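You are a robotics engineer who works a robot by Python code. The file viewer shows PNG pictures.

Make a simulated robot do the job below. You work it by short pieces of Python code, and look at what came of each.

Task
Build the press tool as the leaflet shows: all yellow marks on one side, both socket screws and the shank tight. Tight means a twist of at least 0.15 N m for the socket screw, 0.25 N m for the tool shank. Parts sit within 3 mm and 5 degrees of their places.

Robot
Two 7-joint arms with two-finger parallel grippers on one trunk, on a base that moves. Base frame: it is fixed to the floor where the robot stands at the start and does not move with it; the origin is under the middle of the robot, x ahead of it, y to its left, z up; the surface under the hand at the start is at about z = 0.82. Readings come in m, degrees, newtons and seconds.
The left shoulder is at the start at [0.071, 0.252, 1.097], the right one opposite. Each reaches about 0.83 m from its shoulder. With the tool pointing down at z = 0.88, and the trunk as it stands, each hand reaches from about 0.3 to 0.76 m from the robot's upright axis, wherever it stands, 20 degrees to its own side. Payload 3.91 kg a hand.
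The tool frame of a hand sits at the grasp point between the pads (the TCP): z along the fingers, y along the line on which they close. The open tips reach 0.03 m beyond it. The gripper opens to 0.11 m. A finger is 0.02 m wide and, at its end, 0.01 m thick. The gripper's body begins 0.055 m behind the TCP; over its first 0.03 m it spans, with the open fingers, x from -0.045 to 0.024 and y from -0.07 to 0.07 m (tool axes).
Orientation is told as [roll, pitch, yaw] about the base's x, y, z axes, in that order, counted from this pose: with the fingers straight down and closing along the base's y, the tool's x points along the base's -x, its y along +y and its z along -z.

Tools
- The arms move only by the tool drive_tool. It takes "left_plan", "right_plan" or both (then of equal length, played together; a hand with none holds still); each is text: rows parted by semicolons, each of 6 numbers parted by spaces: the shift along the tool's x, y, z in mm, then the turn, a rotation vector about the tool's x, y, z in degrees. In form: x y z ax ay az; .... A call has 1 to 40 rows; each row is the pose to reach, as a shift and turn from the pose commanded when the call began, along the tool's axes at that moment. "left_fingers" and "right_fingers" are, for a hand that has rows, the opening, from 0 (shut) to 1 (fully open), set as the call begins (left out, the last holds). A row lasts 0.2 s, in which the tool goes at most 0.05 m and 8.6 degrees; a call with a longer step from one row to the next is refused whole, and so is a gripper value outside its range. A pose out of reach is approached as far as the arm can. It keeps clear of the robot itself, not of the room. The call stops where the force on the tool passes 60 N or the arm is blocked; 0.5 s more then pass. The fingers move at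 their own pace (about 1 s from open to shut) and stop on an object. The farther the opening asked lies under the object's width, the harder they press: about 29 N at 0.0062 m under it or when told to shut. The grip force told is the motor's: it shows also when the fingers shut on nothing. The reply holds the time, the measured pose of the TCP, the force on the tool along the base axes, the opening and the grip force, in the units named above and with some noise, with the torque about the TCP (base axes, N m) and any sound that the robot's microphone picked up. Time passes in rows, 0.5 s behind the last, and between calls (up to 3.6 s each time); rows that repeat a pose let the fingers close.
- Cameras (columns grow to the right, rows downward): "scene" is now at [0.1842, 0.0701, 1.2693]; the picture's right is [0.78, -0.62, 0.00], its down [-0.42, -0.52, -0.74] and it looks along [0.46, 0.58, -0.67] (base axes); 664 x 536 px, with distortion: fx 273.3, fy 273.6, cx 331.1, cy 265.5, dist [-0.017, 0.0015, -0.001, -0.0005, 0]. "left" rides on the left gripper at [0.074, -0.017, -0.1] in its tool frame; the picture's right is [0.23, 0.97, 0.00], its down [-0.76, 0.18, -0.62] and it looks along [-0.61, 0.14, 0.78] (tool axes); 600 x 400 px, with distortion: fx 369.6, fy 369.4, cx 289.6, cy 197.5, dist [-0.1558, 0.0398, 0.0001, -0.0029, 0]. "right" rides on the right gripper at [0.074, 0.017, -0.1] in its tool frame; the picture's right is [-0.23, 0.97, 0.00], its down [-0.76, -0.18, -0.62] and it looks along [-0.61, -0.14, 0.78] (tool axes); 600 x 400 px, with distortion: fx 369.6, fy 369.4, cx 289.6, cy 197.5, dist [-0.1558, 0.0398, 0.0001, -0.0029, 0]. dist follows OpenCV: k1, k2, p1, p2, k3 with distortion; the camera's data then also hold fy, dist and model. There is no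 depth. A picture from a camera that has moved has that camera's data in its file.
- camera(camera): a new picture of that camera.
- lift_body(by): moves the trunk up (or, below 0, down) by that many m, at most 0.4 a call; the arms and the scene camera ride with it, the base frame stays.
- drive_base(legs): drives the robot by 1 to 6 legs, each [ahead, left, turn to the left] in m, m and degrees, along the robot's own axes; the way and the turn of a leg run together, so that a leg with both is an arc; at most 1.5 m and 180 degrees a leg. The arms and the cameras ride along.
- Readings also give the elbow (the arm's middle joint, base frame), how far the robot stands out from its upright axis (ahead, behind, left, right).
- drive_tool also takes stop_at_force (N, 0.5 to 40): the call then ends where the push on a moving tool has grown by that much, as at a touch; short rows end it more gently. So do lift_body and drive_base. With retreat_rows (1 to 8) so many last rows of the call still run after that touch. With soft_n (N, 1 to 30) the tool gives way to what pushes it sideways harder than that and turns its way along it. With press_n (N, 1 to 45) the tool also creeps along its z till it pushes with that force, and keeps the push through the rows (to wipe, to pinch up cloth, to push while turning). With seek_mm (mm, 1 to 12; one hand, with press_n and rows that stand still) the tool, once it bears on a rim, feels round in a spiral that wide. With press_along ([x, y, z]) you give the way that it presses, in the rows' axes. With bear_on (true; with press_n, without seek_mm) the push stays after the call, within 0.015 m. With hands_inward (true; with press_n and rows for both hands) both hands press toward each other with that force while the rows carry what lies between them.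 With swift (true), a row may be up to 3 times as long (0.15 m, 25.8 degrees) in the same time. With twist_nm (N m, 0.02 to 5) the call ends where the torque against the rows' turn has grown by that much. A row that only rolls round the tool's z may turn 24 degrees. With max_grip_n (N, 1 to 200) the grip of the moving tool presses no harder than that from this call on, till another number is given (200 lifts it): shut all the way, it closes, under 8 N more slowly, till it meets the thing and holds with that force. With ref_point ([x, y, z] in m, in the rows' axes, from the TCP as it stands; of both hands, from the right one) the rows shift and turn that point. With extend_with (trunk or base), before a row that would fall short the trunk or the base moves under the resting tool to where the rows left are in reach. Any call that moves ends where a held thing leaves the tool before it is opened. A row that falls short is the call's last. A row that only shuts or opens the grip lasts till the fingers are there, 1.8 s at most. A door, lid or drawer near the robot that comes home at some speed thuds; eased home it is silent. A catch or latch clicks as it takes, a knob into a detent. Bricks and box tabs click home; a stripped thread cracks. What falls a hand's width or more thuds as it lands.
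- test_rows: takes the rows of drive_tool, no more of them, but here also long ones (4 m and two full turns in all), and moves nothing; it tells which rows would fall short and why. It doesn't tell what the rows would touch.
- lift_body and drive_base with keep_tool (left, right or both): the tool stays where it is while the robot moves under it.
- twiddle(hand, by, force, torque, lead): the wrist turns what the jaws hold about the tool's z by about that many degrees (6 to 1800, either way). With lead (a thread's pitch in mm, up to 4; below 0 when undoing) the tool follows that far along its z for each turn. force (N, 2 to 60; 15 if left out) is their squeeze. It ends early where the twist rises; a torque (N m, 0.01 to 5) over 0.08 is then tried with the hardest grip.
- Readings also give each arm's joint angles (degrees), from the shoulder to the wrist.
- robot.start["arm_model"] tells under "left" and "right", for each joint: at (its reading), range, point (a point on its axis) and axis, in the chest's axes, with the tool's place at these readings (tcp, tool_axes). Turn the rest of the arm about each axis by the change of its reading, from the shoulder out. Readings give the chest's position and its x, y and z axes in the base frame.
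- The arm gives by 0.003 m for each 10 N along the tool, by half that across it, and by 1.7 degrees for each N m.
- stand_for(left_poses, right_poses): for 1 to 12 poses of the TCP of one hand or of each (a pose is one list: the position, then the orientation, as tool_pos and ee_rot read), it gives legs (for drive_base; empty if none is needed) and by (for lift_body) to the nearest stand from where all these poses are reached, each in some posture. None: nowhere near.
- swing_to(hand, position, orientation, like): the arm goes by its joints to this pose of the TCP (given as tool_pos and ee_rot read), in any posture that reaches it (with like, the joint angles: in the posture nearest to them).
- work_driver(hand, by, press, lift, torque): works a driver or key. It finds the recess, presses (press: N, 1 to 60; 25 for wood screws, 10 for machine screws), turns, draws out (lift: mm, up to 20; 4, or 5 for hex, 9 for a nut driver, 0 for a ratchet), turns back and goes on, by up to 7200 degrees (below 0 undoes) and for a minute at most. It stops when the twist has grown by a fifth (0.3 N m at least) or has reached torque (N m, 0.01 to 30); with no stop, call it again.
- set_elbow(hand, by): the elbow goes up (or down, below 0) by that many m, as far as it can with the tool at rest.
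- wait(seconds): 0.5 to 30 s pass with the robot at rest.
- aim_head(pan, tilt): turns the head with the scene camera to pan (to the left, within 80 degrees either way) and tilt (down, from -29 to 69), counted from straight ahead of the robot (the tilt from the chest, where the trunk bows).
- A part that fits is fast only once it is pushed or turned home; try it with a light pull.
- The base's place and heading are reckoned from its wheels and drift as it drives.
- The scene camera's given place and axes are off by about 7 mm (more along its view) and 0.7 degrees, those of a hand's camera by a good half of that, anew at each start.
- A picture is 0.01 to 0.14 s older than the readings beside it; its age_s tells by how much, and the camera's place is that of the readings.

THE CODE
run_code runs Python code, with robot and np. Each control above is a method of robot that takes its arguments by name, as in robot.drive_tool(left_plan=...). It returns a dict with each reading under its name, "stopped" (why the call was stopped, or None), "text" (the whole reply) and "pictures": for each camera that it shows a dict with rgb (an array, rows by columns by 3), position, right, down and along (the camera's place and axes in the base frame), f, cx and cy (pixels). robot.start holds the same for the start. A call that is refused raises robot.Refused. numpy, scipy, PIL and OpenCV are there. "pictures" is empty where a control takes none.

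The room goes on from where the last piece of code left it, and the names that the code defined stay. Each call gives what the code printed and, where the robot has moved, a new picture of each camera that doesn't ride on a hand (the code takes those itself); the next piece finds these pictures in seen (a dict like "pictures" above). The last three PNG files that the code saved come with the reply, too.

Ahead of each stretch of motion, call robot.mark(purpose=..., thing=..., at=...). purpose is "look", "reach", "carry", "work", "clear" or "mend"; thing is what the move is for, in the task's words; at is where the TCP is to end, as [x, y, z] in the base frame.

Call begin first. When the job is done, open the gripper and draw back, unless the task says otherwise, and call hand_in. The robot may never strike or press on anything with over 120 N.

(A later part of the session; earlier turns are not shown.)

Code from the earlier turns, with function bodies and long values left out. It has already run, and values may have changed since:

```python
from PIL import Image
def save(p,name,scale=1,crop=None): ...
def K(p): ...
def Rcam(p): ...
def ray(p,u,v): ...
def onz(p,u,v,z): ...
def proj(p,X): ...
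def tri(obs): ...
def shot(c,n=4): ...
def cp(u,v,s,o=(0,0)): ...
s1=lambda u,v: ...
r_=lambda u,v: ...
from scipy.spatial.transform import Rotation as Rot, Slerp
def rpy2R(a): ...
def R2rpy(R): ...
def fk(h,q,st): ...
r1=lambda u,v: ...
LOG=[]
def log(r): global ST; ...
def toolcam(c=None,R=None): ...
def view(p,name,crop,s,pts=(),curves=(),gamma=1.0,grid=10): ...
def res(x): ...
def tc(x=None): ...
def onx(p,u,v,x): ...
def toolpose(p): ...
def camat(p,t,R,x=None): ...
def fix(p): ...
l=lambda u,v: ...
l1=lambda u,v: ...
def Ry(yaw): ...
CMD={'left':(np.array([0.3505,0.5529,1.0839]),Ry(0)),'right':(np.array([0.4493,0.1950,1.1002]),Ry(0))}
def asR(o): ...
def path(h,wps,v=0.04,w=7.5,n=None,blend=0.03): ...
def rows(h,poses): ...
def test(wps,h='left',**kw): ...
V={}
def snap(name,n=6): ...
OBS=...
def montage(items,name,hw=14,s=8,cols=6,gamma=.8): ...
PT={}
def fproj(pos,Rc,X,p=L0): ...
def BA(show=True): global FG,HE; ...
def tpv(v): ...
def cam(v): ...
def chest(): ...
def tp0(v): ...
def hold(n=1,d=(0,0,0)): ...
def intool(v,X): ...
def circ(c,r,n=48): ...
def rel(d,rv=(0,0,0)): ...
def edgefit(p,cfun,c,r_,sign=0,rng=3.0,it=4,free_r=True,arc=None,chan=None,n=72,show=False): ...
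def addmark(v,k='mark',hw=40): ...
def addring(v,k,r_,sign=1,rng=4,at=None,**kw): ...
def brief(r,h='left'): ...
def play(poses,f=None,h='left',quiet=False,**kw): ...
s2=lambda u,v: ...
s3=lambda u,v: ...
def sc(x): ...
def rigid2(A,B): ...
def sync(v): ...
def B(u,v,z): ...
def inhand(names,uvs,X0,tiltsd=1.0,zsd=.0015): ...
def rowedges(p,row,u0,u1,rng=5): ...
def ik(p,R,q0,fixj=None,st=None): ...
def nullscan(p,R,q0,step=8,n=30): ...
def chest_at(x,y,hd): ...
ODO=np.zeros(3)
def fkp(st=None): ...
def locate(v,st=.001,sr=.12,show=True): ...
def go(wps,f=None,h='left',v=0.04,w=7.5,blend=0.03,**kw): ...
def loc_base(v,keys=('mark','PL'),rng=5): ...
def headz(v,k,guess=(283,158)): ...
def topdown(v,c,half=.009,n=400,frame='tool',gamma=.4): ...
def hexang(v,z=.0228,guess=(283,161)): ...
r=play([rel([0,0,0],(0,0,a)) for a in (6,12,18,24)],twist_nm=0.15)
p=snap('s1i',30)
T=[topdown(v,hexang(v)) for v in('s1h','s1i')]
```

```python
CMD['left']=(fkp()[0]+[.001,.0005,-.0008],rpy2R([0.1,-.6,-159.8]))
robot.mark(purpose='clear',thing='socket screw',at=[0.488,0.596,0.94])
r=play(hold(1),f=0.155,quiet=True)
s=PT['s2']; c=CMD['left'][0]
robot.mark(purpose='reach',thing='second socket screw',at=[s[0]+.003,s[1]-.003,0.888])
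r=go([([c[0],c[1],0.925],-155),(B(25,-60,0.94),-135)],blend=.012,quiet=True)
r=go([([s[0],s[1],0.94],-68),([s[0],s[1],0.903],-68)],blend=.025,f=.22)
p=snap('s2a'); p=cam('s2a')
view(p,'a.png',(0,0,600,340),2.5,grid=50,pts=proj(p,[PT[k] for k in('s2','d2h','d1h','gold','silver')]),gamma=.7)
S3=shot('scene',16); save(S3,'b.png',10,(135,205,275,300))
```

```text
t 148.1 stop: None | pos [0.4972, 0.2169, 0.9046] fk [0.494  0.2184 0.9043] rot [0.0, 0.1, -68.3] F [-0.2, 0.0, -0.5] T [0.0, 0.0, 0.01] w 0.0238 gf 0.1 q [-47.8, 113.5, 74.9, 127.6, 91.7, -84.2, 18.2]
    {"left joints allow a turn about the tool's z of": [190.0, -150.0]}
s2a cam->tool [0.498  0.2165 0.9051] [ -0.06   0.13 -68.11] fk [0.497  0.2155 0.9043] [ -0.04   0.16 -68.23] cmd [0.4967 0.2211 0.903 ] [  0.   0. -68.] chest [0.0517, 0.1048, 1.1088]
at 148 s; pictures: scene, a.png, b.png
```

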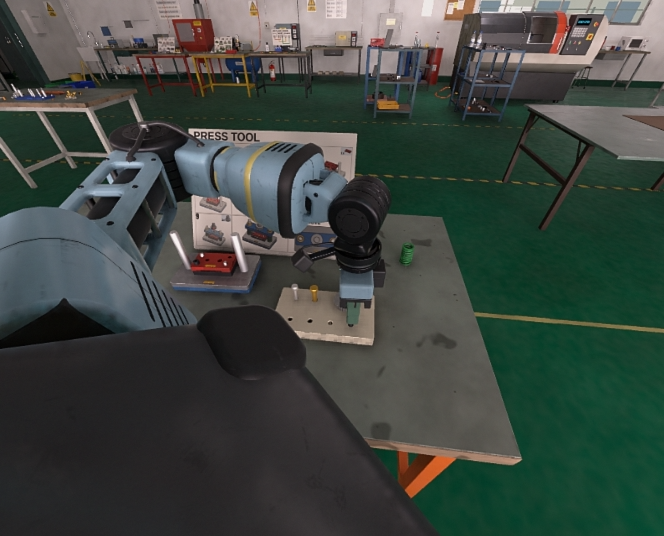

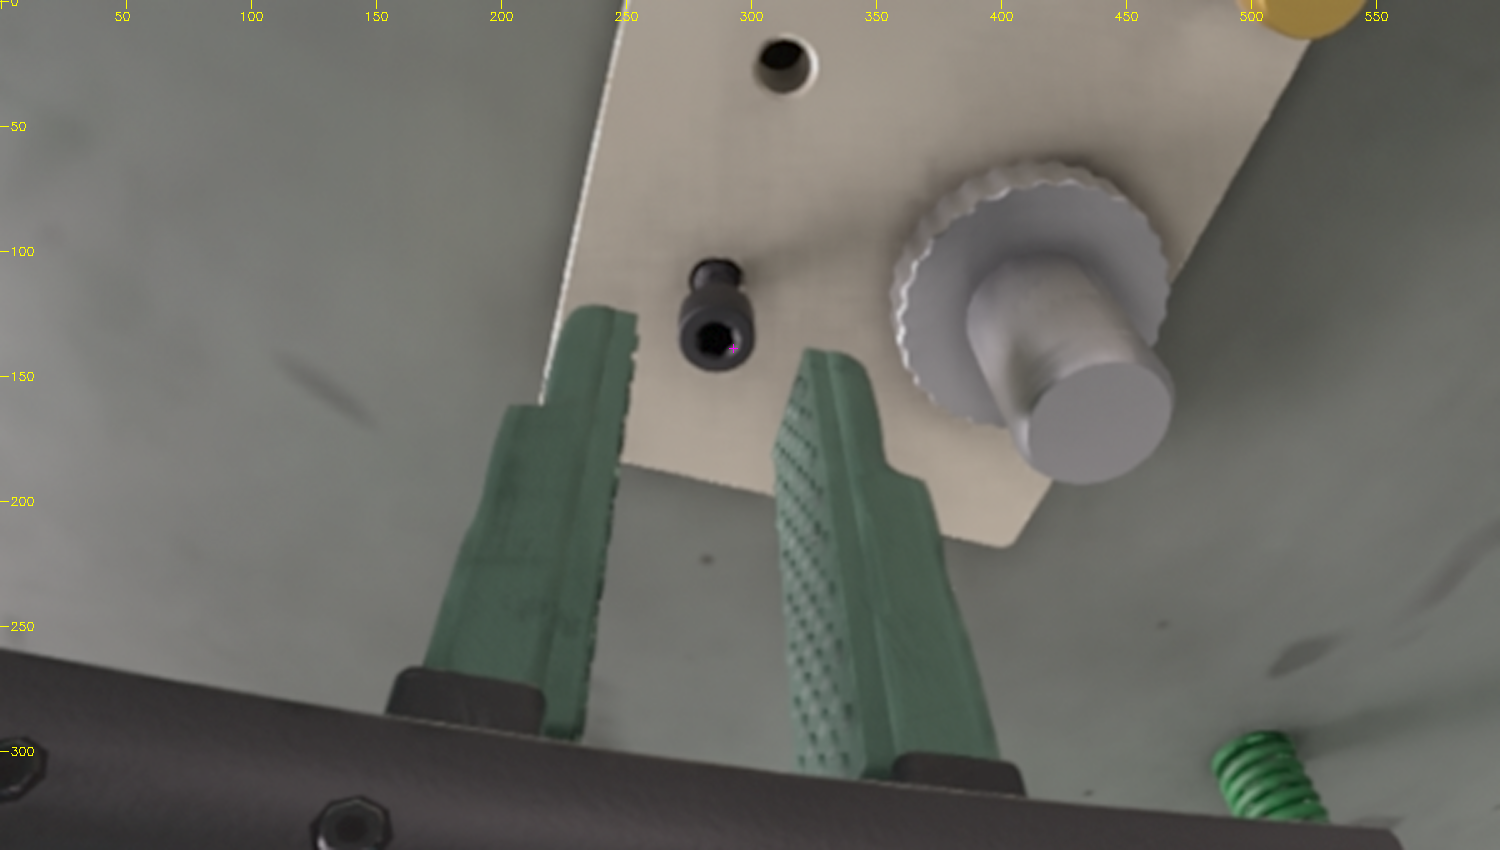

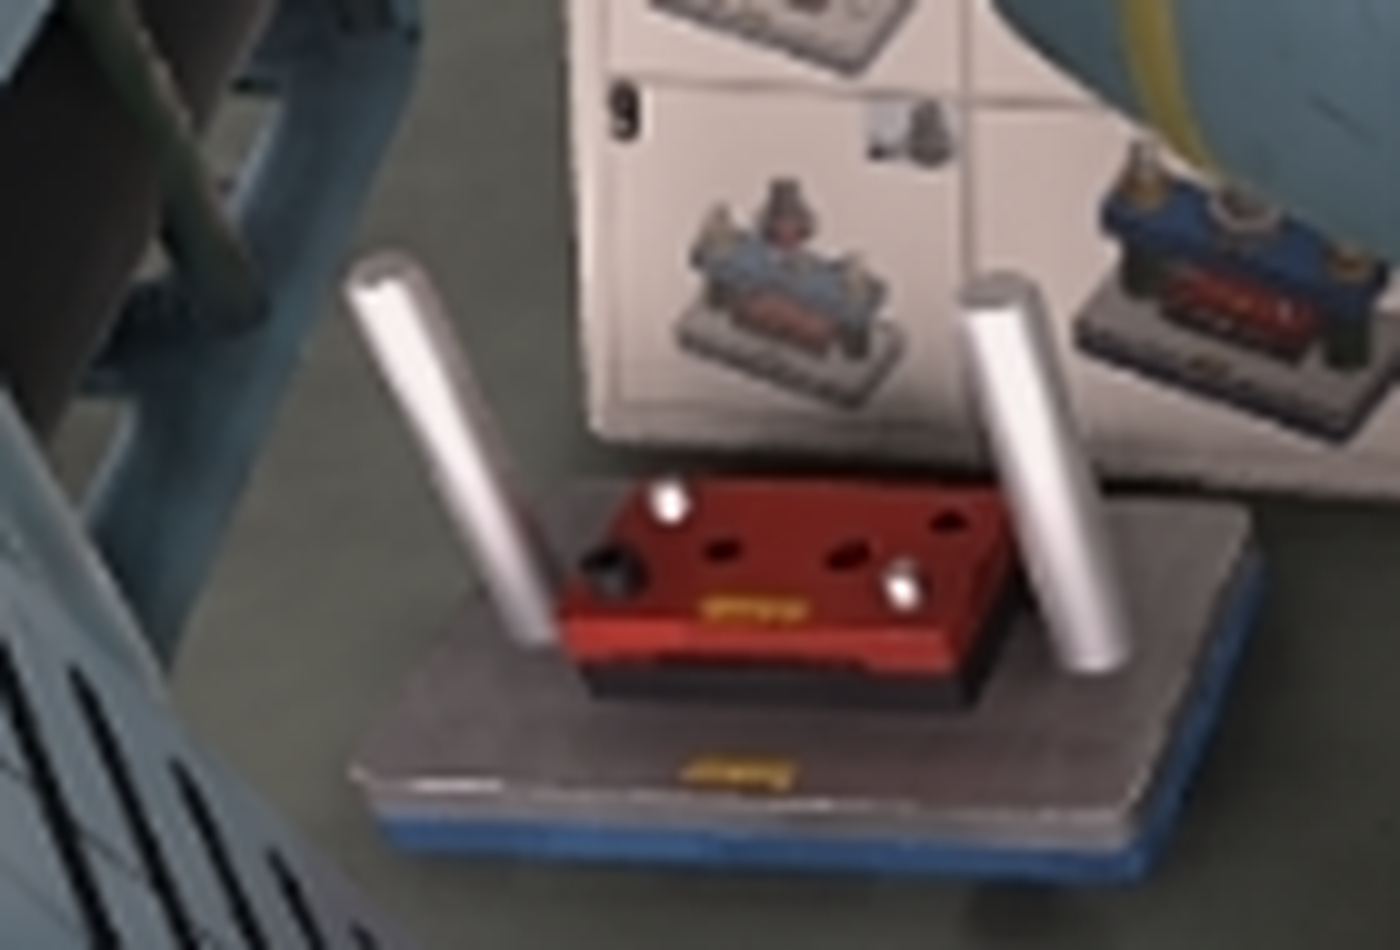

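```python
ODO+=[.0007,.0003,-.002]
OBS['s2a']={}; addring('s2a','s2',.0064,sign=0,at=(286.5,135.5),rng=2,arc=(340,200)); PT['shank']=np.array([.538,.251,.893]); addring('s2a','shank',.0098,sign=0,at=(440,169),rng=3); addring('d1a','shank',.0098,sign=0,at=cp(114,460,2.5),rng=3)
for k in('PR_k3','PR_r3'): pass
BA(['s1b','s1c','s1d','s1e','s1f','s1g','s1h','s2a','s2','shank','rFL','rBR','rSm','rBig','FL','BR','PL','PR','DL','DR'])
e=intool('s2a',PT['s2'])*1e3; print(e)
CMD['left']=(tpv('s2a')[0],Ry(-68.1))
r=go([rel([e[0],e[1],6]),rel([e[0],e[1],e[2]-23])],v=.015,blend=.004)
p=snap('s2b'); c,rr,e=edgefit(V['s2b'],tc(),[0,0,.023],.0064,rng=4,arc=(340,200),free_r=False); print('head',c*1e3,e)
view(p,'a.png',(200,60,400,240),5,curves=[proj(tc(),circ(c,.0064))],gamma=.6)
```

```text
s2a s2 [286.41 135.41] r 6.17 e 0.1
s2a shank [439.21 169.77] r 10.35 e 0.11
d1a shank [ 45.2  184.36] r 10.53 e 0.2
HE [0.54 2.73 7.18] [-0.08 -0.09  0.47] sd [0.3  0.18 1.36] [0.05 0.09 0.06] FG [-0.29 -1.21  0.82 -0.11] cost 109.9
F 1.99
s1b [-0.74 -0.28 -0.15] [-0.05  0.01  0.07] rms 0.35 []
s1c [ 0.1  -0.27  0.21] [-0.04  0.01  0.07] rms 0.65 [('s1', array([0. , 1.5]))]
s1d [-0.4  -0.3  -0.35] [-0.04 -0.05  0.01] rms 0.5 [('DL', array([-0. ,  1.1]))]
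s1e [-0.01  0.51 -0.38] [-0.03 -0.01  0.02] rms 0.13 []
s1f [ 0.23  0.07 -0.27] [ 0.01 -0.01  0.01] rms 0.08 []
s1g [ 0.44  0.18 -0.37] [-0.02 -0.02  0.02] rms 0.13 []
s1h [ 0.29 -0.05  0.27] [-0.    0.    0.06] rms 0.42 [('DR', array([1.3, 0.2]))]
s2a [1.85 0.28 0.31] [-0.   -0.01  0.01] rms 0.14 []
  BR [0.5366 0.5462 0.8427] [0.3 0.3 1.4]
  DL [0.5118 0.6097 0.8753] [0.2 0.2 1.3]
  DR [0.5115 0.5375 0.8754] [0.3 0.3 1.4]
  FL [0.4854 0.5992 0.8427] [0.2 0.2 1.4]
  PL [0.4861 0.6361 0.9447] [0.2 0.2 1.3]
  PR [0.536  0.5097 0.9447] [0.3 0.4 1.4]
  rBR [0.5361 0.5466 0.869 ] [0.3 0.5 1.4]
  rBig [0.5161 0.5589 0.869 ] [0.3 0.4 1.4]
  rFL [0.4849 0.5991 0.869 ] [0.3 0.3 1.4]
  rSm [0.5052 0.5865 0.8689] [0.3 0.3 1.4]
  s2 [0.4956 0.2219 0.8667] [0.7 0.6 1.6]
  shank [0.5415 0.253  0.8903] [2.  0.6 2.4]
[ 2.854   0.583  37.9796]
t 149.2 stop: None | pos [0.4976, 0.2197, 0.8898] fk [0.494  0.2224 0.8898] rot [0.0, 0.0, -68.3] F [-0.4, -0.3, -0.3] T [0.0, 0.02, 0.0] w 0.0238 gf 0.2 q [-47.2, 113.1, 71.4, 127.9, 89.9, -81.7, 18.1]
    {"left joints allow a turn about the tool's z of": [190.0, -150.0]}
s2b cam->tool [0.4977 0.2201 0.8896] [  0.06   0.07 -68.17] fk [0.4967 0.2192 0.8898] [  0.02   0.05 -68.15] cmd [0.4956 0.2218 0.8897] [  0.    0.  -68.1] chest [0.0518, 0.1047, 1.1086]
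head [-0.3887 -0.562  23.    ] 0.19669490186308036
at 149 s; pictures: scene, a.png
```

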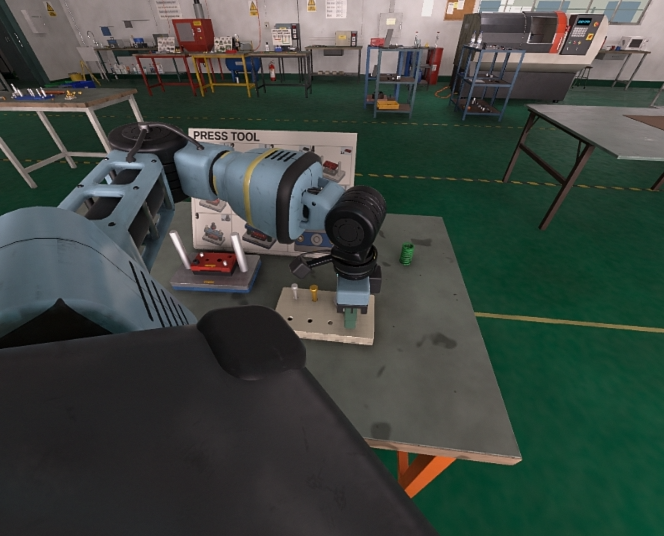

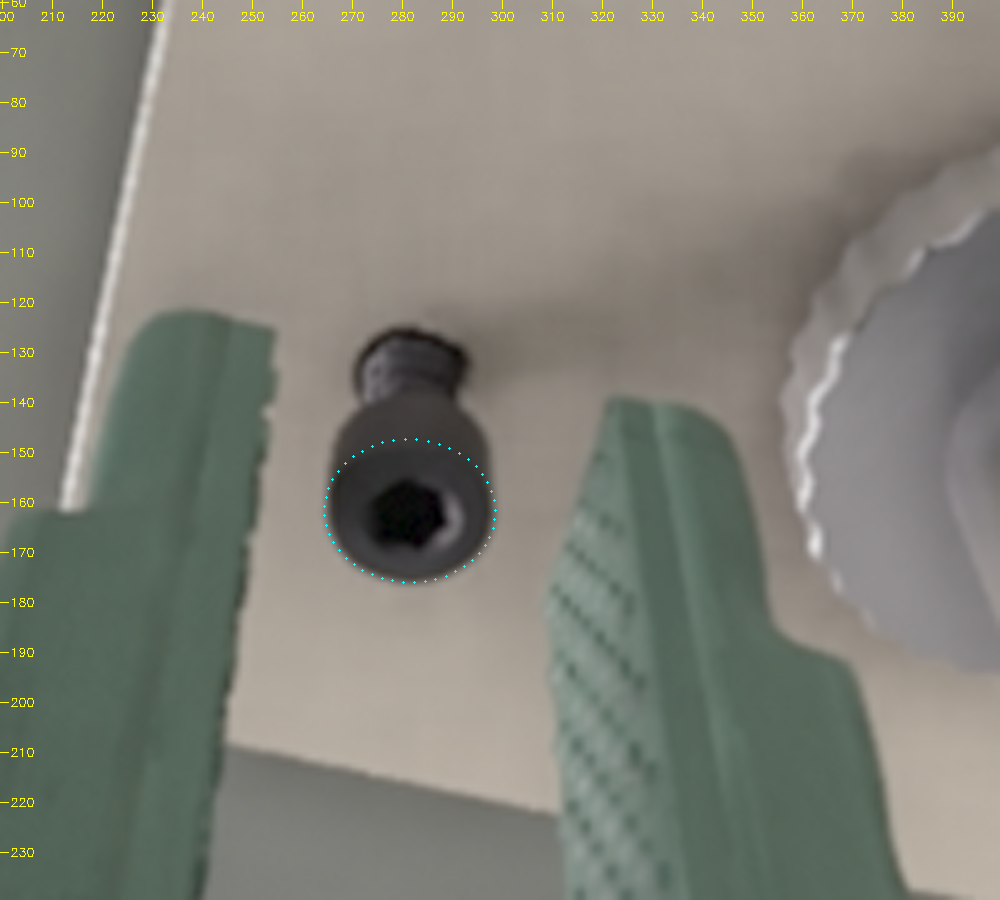

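```python
r=play([rel([-.4,-.5,0])],f=0)
h=PT['rBR']; c=CMD['left'][0]
robot.mark(purpose='carry',thing='second socket screw',at=[h[0]+.003,h[1]-.003,0.906])
r=go([([c[0],c[1],0.95],-68),(B(-30,-65,0.954),-68),([h[0],h[1],0.951],-68),([h[0],h[1],0.941],-68)],blend=.025)
p=snap('s2c'); p=cam('s2c')
view(p,'a.png',(0,0,600,340),2.5,grid=50,pts=proj(p,[PT[k] for k in('rFL','rBR','rSm','rBig','rmark','mark','DL','DR','PL')]),gamma=.7)
```

```text
t 149.7 stop: None | pos [0.4974, 0.22, 0.8884] fk [0.4937 0.2226 0.8887] rot [0.0, 0.0, -68.3] F [0.2, -0.4, 0.6] T [-0.01, 0.02, 0.0] w 0.0122 gf 29.3 q [-47.3, 113.1, 71.3, 127.9, 89.8, -81.6, 18.1]
    {"left joints allow a turn about the tool's z of": [190.0, -150.0]}
t 152.7 stop: None | pos [0.5363, 0.5451, 0.9396] fk [0.5348 0.5497 0.9411] rot [0.0, 0.0, -68.3] F [-0.3, 0.3, 0.3] T [-0.01, 0.0, 0.01] w 0.0122 gf 29.0 q [-41.8, 70.8, 83.6, 108.7, 87.8, -102.1, -42.5]
    {"left joints allow a turn about the tool's z of": [130.0, -210.0]}
s2c cam->tool [0.5378 0.5448 0.9399] [ -0.05   0.07 -68.22] fk [0.5369 0.5466 0.9411] [ -0.     0.02 -68.16] cmd [0.5361 0.5466 0.941 ] [  0.   0. -68.] chest [0.0527, 0.1064, 1.1065]
at 153 s; pictures: scene, a.png
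```

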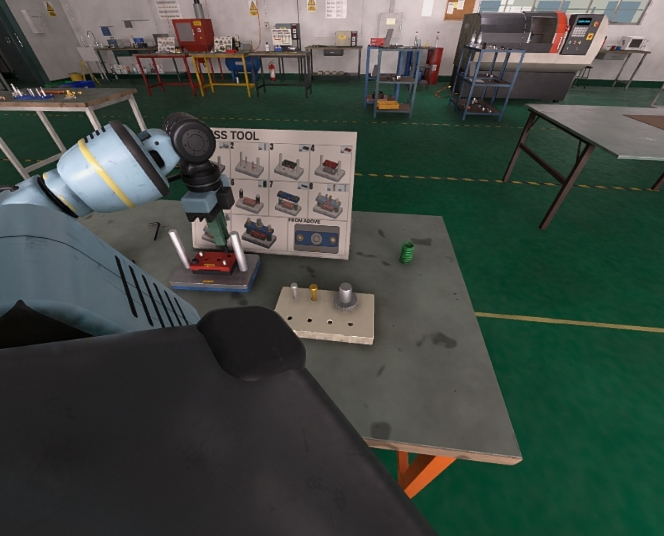

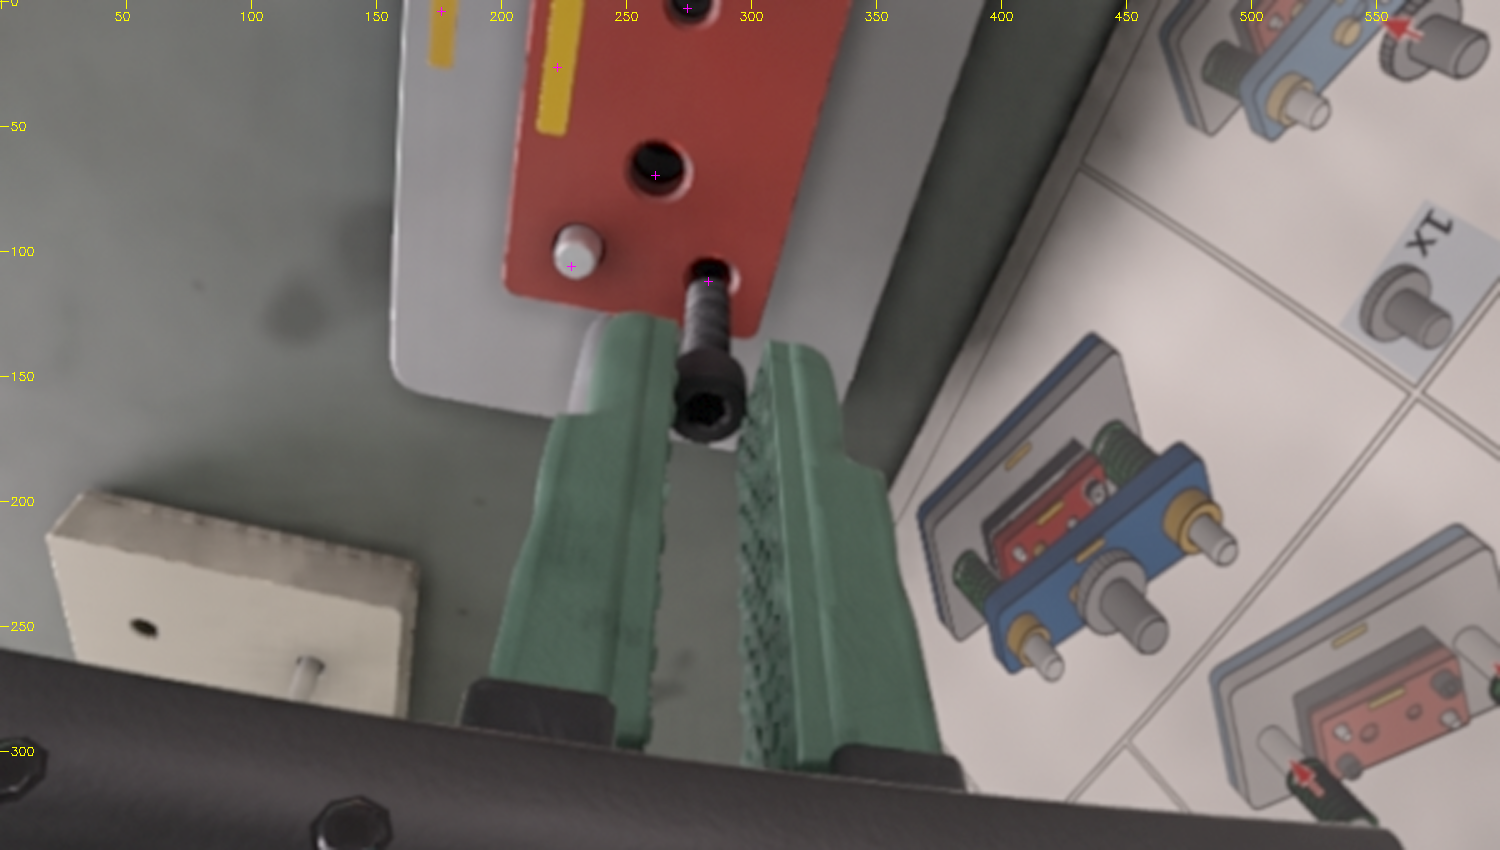

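```python
OBS['s2c']={'rBig':cp(659,170,2.5),'rBR':cp(712,277,2.5),'d1h':cp(144,628,2.5)}; addring('s2c','DR',.0032,sign=0,at=(230,104),rng=2); locate('s2c')
hl=intool('s2c',PT['rBR'])*1e3; print('hole',hl,intool('s2c',PT['BR'])*1e3)
c,rr,e=edgefit(V['s2c'],tc(),[0,0,.022],.0064,rng=3,arc=(30,150),free_r=False); print('head',c*1e3,e)
ed=rowedges(V['s2c'],121,274,292,3); tip=onx(tc(),np.mean(ed),121,c[0])*1e3; print('shank edges',ed,tip)
p=cam('s2c'); view(p,'a.png',(210,50,330,190),8,curves=[proj(tc(),circ([c[0],c[1],z],r_)) for z,r_ in((.022,.0064),(.062,.0035))]+[proj(p,circ(PT['rBR'],.0053)),proj(p,circ(PT['rBig'],.006)),proj(p,circ(PT['DR'],.0032))],gamma=.6)
```

```text
s2c DR [229.19 103.44] r 3.68 e 0.1
locate s2c [ 0.03 -1.33 -0.26] [ 0.02 -0.03  0.2 ] {'rBig': [-0.2, -0.3], 'rBR': [-0.1, -0.1], 'd1h': [0.4, 0.1], 'DR': [0.0, 0.4]}
hole [-2.1833  0.4698 71.8345] [-2.7103  0.7699 98.2246]
head [ 0.0163 -0.5162 22.    ] 0.1502140794694115
shank edges [np.float64(274.1000000000007), np.float64(291.7000000000006)] [ 0.0163 -0.5479 55.8932]
at 153 s; pictures: a.png
```

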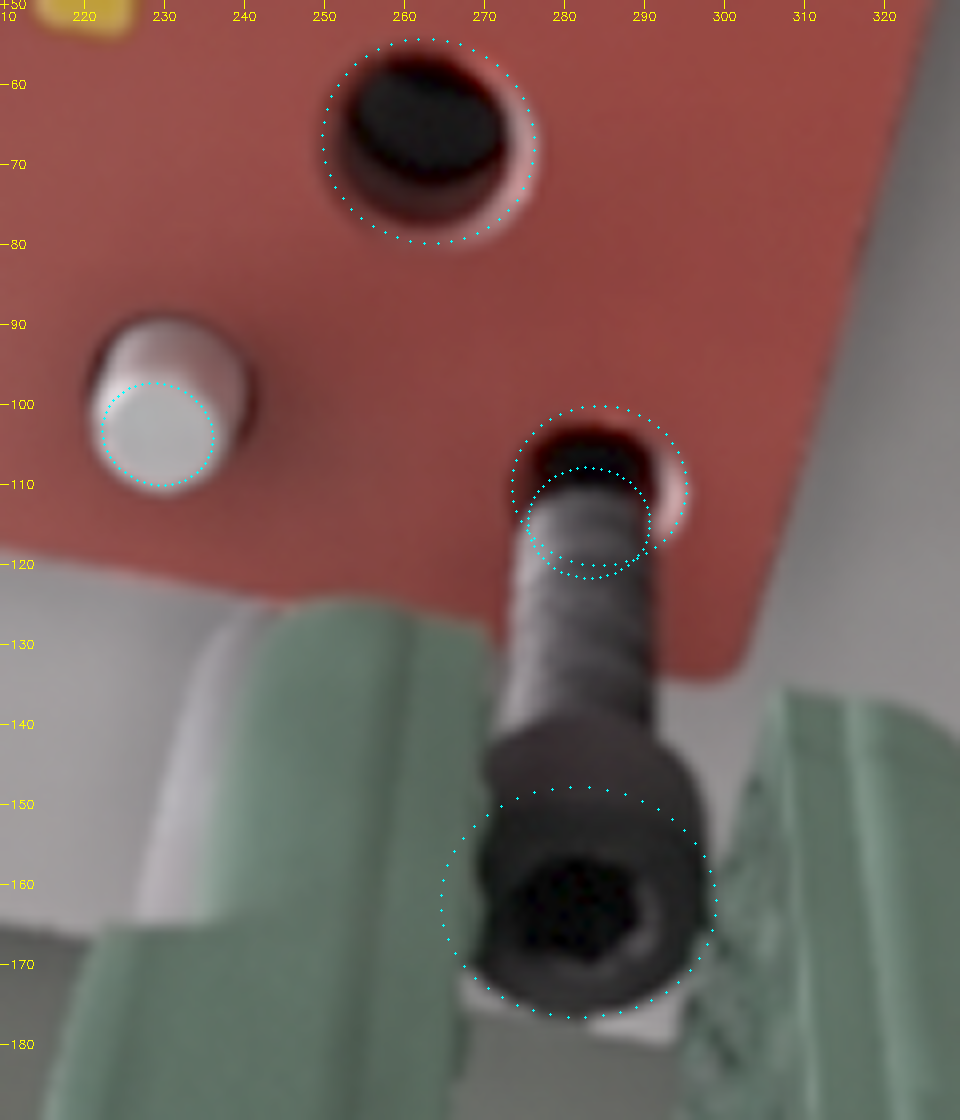

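```python
r=play([rel([-2.2,1.05,z]) for z in (4,7,10,13,18,23,28,32,34.5,36.5,38.5,40,41.5)],stop_at_force=4)
p=snap('s2d'); p=cam('s2d')
OBS['s2d']={}; addring('s2d','DR',.0036,sign=0,rng=4,free_r=False); addring('s2d','rBig',.006,sign=0,rng=4,free_r=False); addmark('s2d','rmark',40); locate('s2d')
print('hole',intool('s2d',PT['rBR'])*1e3,'pillar',intool('s2d',PT['PR'])*1e3,'dowel',intool('s2d',PT['DR'])*1e3); headz('s2d','rBR',(282,163))
p=cam('s2d'); view(p,'a.png',(130,0,400,260),4.5,curves=[proj(p,circ(PT['rBR'],.0053)),proj(p,circ(PT['rBig'],.006)),proj(p,circ(PT['DR'],.0032))],gamma=.6)
c3=cam('k3'); X=PT['PR_k3']; print('PR dia',np.arccos(ray(c3,233.6,275)@ray(c3,272.9,275))*np.linalg.norm(X-c3['position']))
```

```text
t 154.2 stop: stopped in row 5 (left hand): the force on the tool changed by as much as was asked; the commanded pose now lies on the row's line, as far along as the tool got | pos [0.5385, 0.5428, 0.931] fk [0.5363 0.5467 0.9323] rot [0.0, 0.0, -68.3] F [0.2, 0.4, -0.2] T [0.01, 0.0, -0.02] w 0.0122 gf 29.4 q [-41.8, 70.9, 82.0, 108.9, 87.4, -100.6, -42.2]
    {"left joints allow a turn about the tool's z of": [130.0, -210.0]}
s2d cam->tool [0.5375 0.5432 0.9312] [ -0.03   0.07 -68.17] fk [0.5384 0.5437 0.9323] [ -0.03   0.01 -68.24] cmd [0.5363 0.5467 0.9323] [  0.   0. -68.] chest [0.0528, 0.1063, 1.1065]
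s2d DR [225.47 105.99] r 3.6 e 0.27
s2d rBig [259.86  69.45] r 6.0 e 0.35
s2d rmark [218.66  26.17]
locate s2d [0.   1.12 2.2 ] [-0.    0.01 -0.05] {'DR': [-0.3, 1.5], 'rBig': [0.1, 0.1], 'rmark': [0.2, -1.4]}
hole [-1.1296 -0.612  65.4834] pillar [-35.3546 -14.3495 -10.1882] dowel [ -0.5123 -26.832   59.1179]
s2d head px [281.786  162.8551] hole in tool [-1.1296 -0.612  65.4834] head in tool [-1.1296 -0.3116 23.6615] top above plate 41.82 e 0.09
PR dia 0.019165940964280453
at 154 s; pictures: scene, a.png
```

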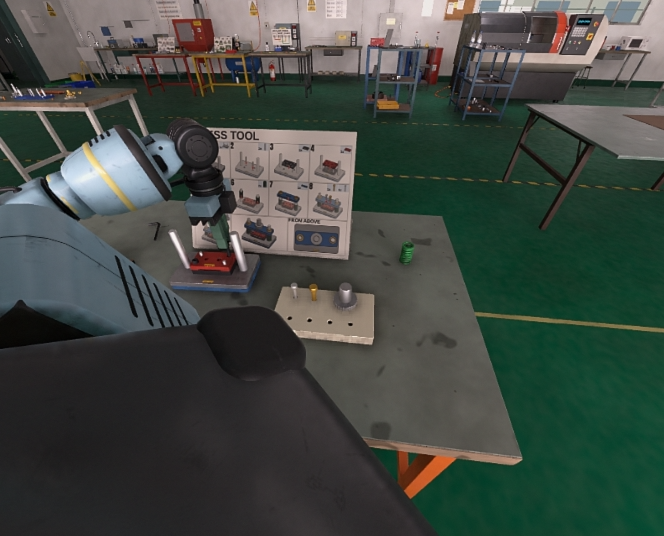

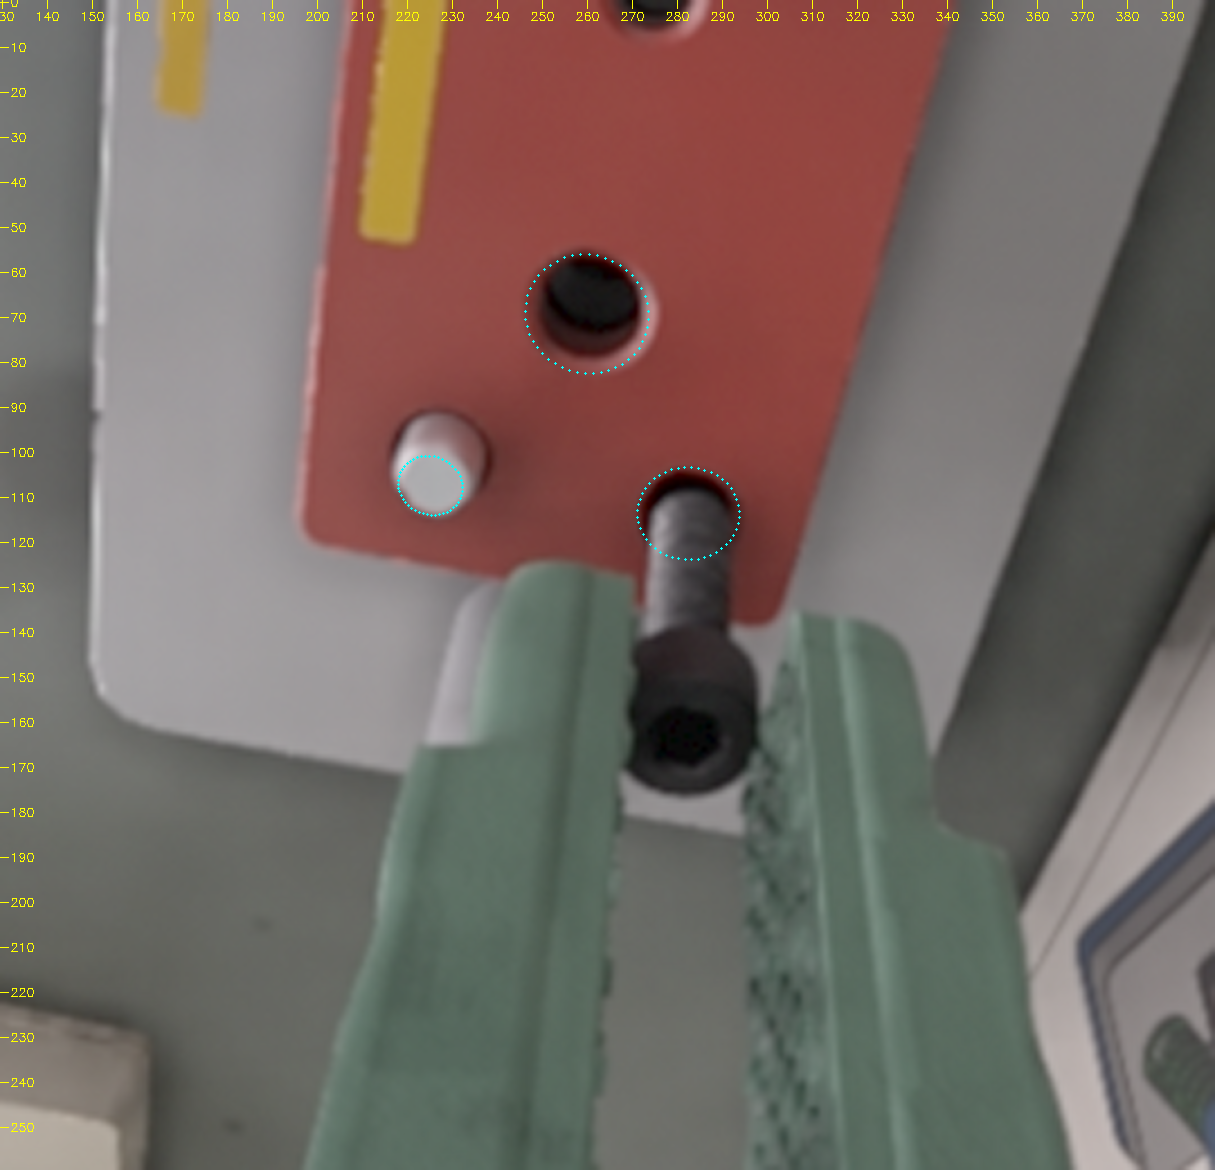

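```python
OBS['s2d']={'rBig':(262.2,69),'DR':(226.4,107.3)}; locate('s2d')
print('hole',intool('s2d',PT['rBR'])*1e3)
V['s2d']['rgb']=shot('left',20)['rgb']
p=cam('s2d'); a=view(p,None,(260,90,305,150),16,gamma=.6); b=view(p,None,(260,90,305,150),16,curves=[proj(p,circ(PT['rBR'],.0053)),proj(p,circ(PT['rBR']-[0,0,.001],.0043))],gamma=.6); Image.fromarray(np.hstack([a,b])).save('a.png')
```

```text
locate s2d [-0.27 -0.32 -0.03] [-0.01  0.01  0.02] {'rBig': [-0.2, -0.1], 'DR': [0.2, 0.1]}
hole [ 0.1167  0.1689 63.2529]
at 154 s; pictures: a.png
```

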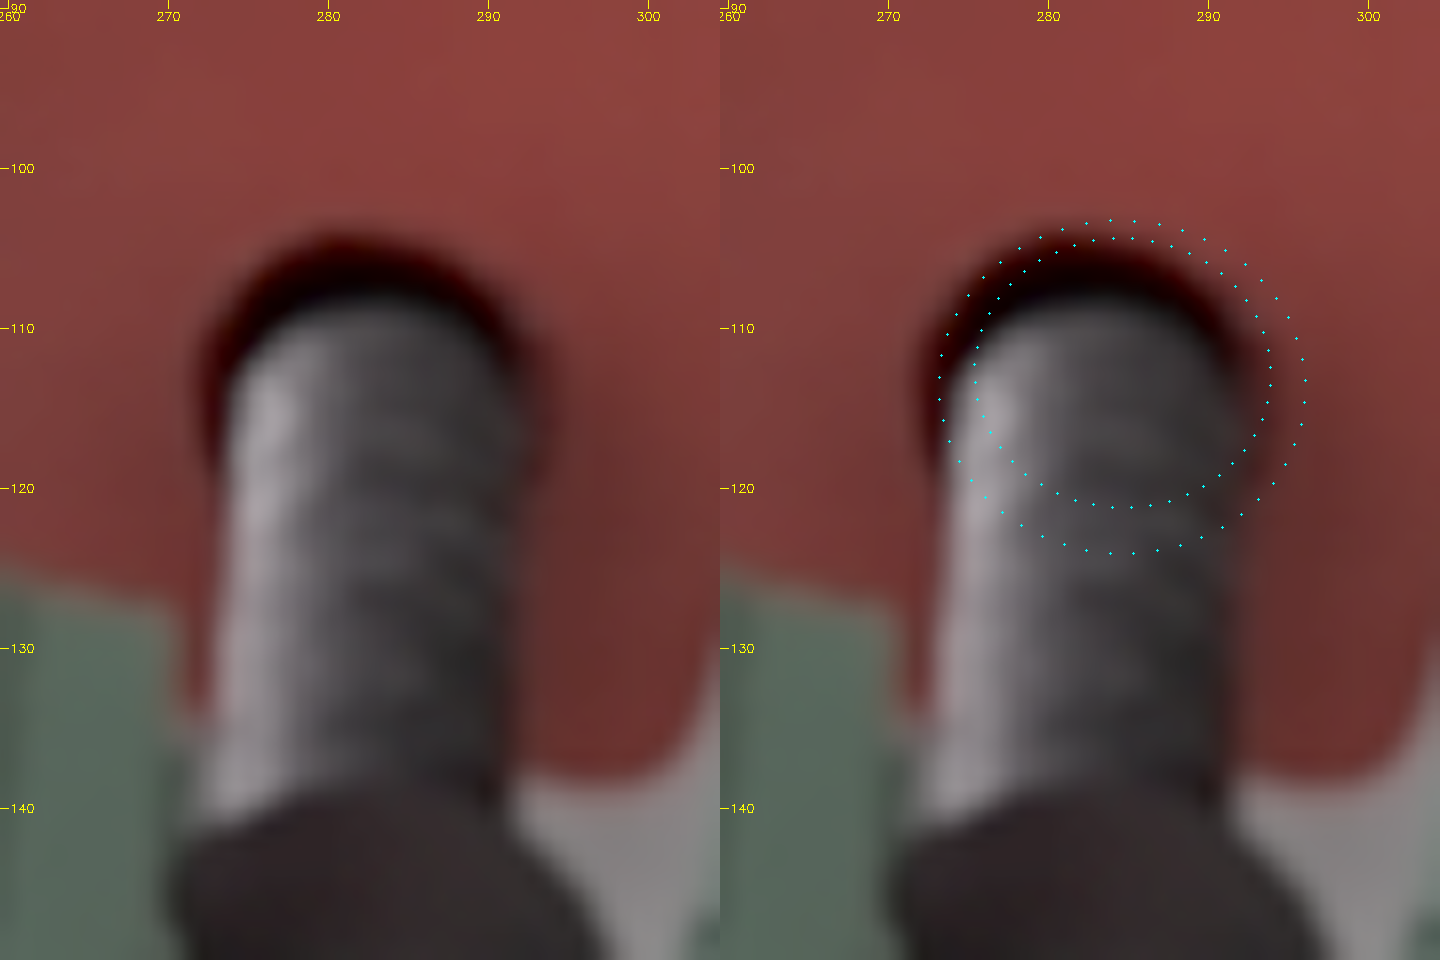

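```python
r=play([rel([1.1,-.2,z]) for z in (-.5,1,3,6,11,16,21,24,26,28,30,31.5,33)],stop_at_force=5)
p=snap('s2e'); p=cam('s2e')
view(p,'a.png',(130,0,400,260),4.5,curves=[proj(p,circ(PT['rBR'],.0053)),proj(p,circ(PT['rBig'],.006)),proj(p,circ(PT['DR'],.0032))],gamma=.6)
```

```text
t 156.8 stop: stopped in row 11 (left hand): the force on the tool changed by as much as was asked; the commanded pose now lies on the row's line, as far along as the tool got | pos [0.5389, 0.5441, 0.9078] fk [0.536  0.5479 0.9077] rot [0.1, 0.0, -68.3] F [-0.3, -0.2, 0.7] T [-0.01, 0.0, 0.01] w 0.0106 gf 29.0 q [-42.2, 70.1, 78.2, 109.1, 85.9, -96.5, -42.5]
    {"left joints allow a turn about the tool's z of": [130.0, -210.0]}
s2e cam->tool [0.5377 0.5441 0.9069] [  0.01  -0.09 -68.23] fk [0.538  0.5449 0.9077] [  0.11  -0.03 -68.15] cmd [0.536  0.5479 0.9077] [  0.   0. -68.] chest [0.0528, 0.1062, 1.1065]
at 157 s; pictures: scene, a.png
```

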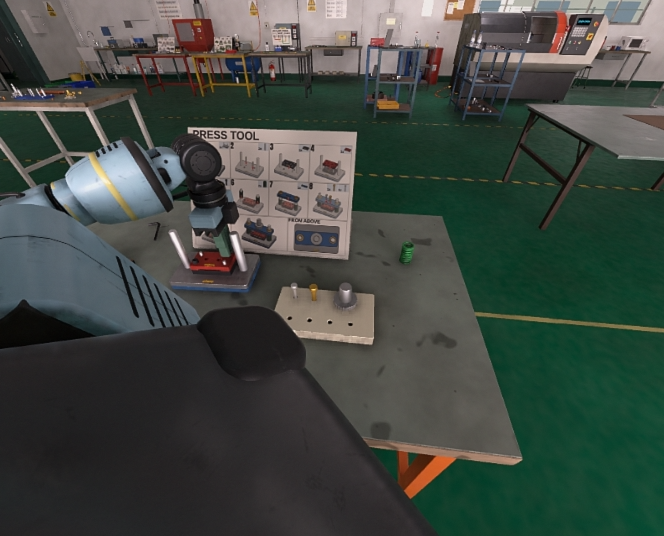

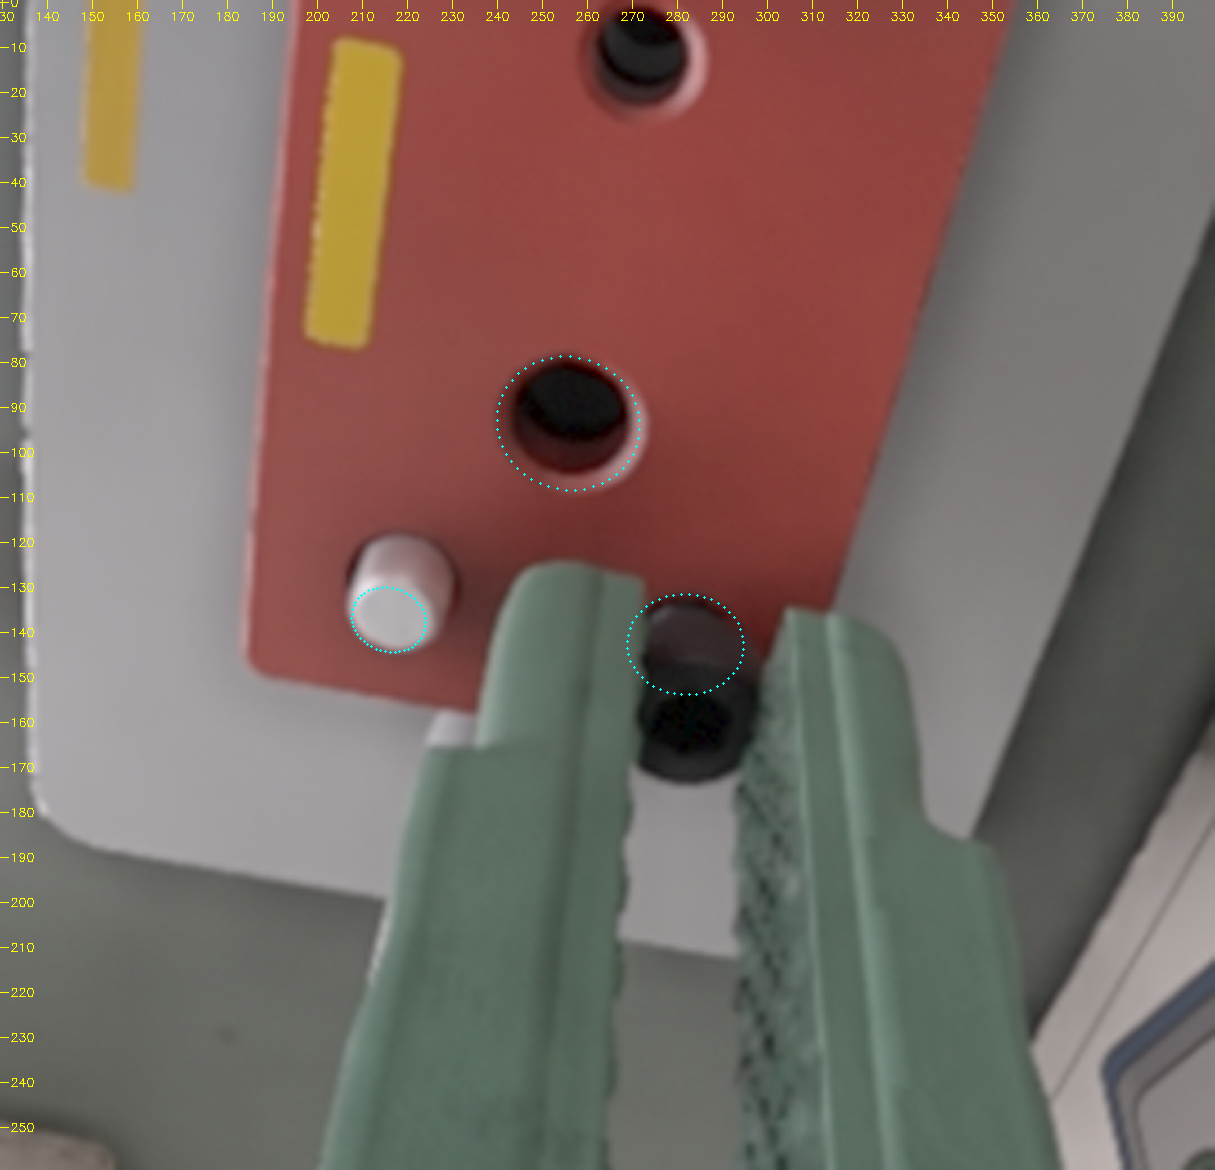

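```python
def locBR(v):
    OBS[v]={}; addmark(v,'rmark',45); addring(v,'DR',.0036,sign=0,rng=4,free_r=False); locate(v)
locBR('s2e'); headz('s2e','rBR',(282,160))
def roll(deg,dz=0,f=None,dxy=(0,0),step=23,**kw):
    n=int(np.ceil(abs(deg)/step)); p,R=CMD['left']; p=p+np.array([dxy[0],dxy[1],-dz])/1000
    ps=([(p,R)] if (f is not None or dz) else [])+[(p,Rot.from_euler('z',-deg*i/n,degrees=True).as_matrix()@R) for i in range(1,n+1)]
    return play(ps,f=f,**kw)
robot.mark(purpose='work',thing='second socket screw',at=[0.539,0.544,0.901])
r=roll(118,dz=1.0)
r=roll(-320,f=.155)
p=snap('s2f'); p=cam('s2f')
view(p,'a.png',(0,0,600,340),2.5,grid=50,pts=proj(p,[PT[k] for k in('rFL','rBR','rSm','rBig','rmark','mark','DL','DR','PL','PR')]),gamma=.7)
```

```text
s2e rmark [207.62  42.19]
s2e DR [216.45 135.65] r 3.6 e 0.2
locate s2e [ 0.07 -0.17  0.74] [-0.01 -0.   -0.03] {'rmark': [0.2, -0.3], 'DR': [-0.2, 0.4]}
s2e head px [282.4618 160.0286] hole in tool [-1.0949 -0.4699 39.4307] head in tool [-1.0949 -0.0861 25.6481] top above plate 13.78 e 0.11
t 158.6 stop: None | pos [0.5392, 0.5434, 0.9054] fk [0.5361 0.5462 0.9076] rot [0.1, 0.2, 173.8] F [1.5, -3.1, 2.0] T [-0.05, 0.0, -0.02] w 0.0106 gf 29.1 q [-43.4, 70.4, 79.0, 108.9, 86.4, -95.9, -160.6]
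    {"left joints allow a turn about the tool's z of": [10.0, -330.0]}
t 162.5 stop: None | pos [0.5385, 0.5439, 0.906] fk [0.5363 0.5469 0.9056] rot [-0.2, 0.1, 133.9] F [-0.3, 0.0, 0.7] T [0.02, -0.03, -0.02] w 0.0164 gf 0.0 q [-37.3, 69.7, 74.6, 109.0, 84.5, -98.1, 159.4]
    {"left joints allow a turn about the tool's z of": [330.0, -10.0]}
s2f cam->tool [0.538  0.5452 0.9063] [ -0.11   0.13 133.92] fk [0.5383 0.5438 0.9056] [ -0.12   0.   133.98] cmd [0.536  0.5479 0.9067] [  0.   0. 134.] chest [0.0528, 0.1048, 1.1063]
at 162 s; pictures: scene, a.png
```

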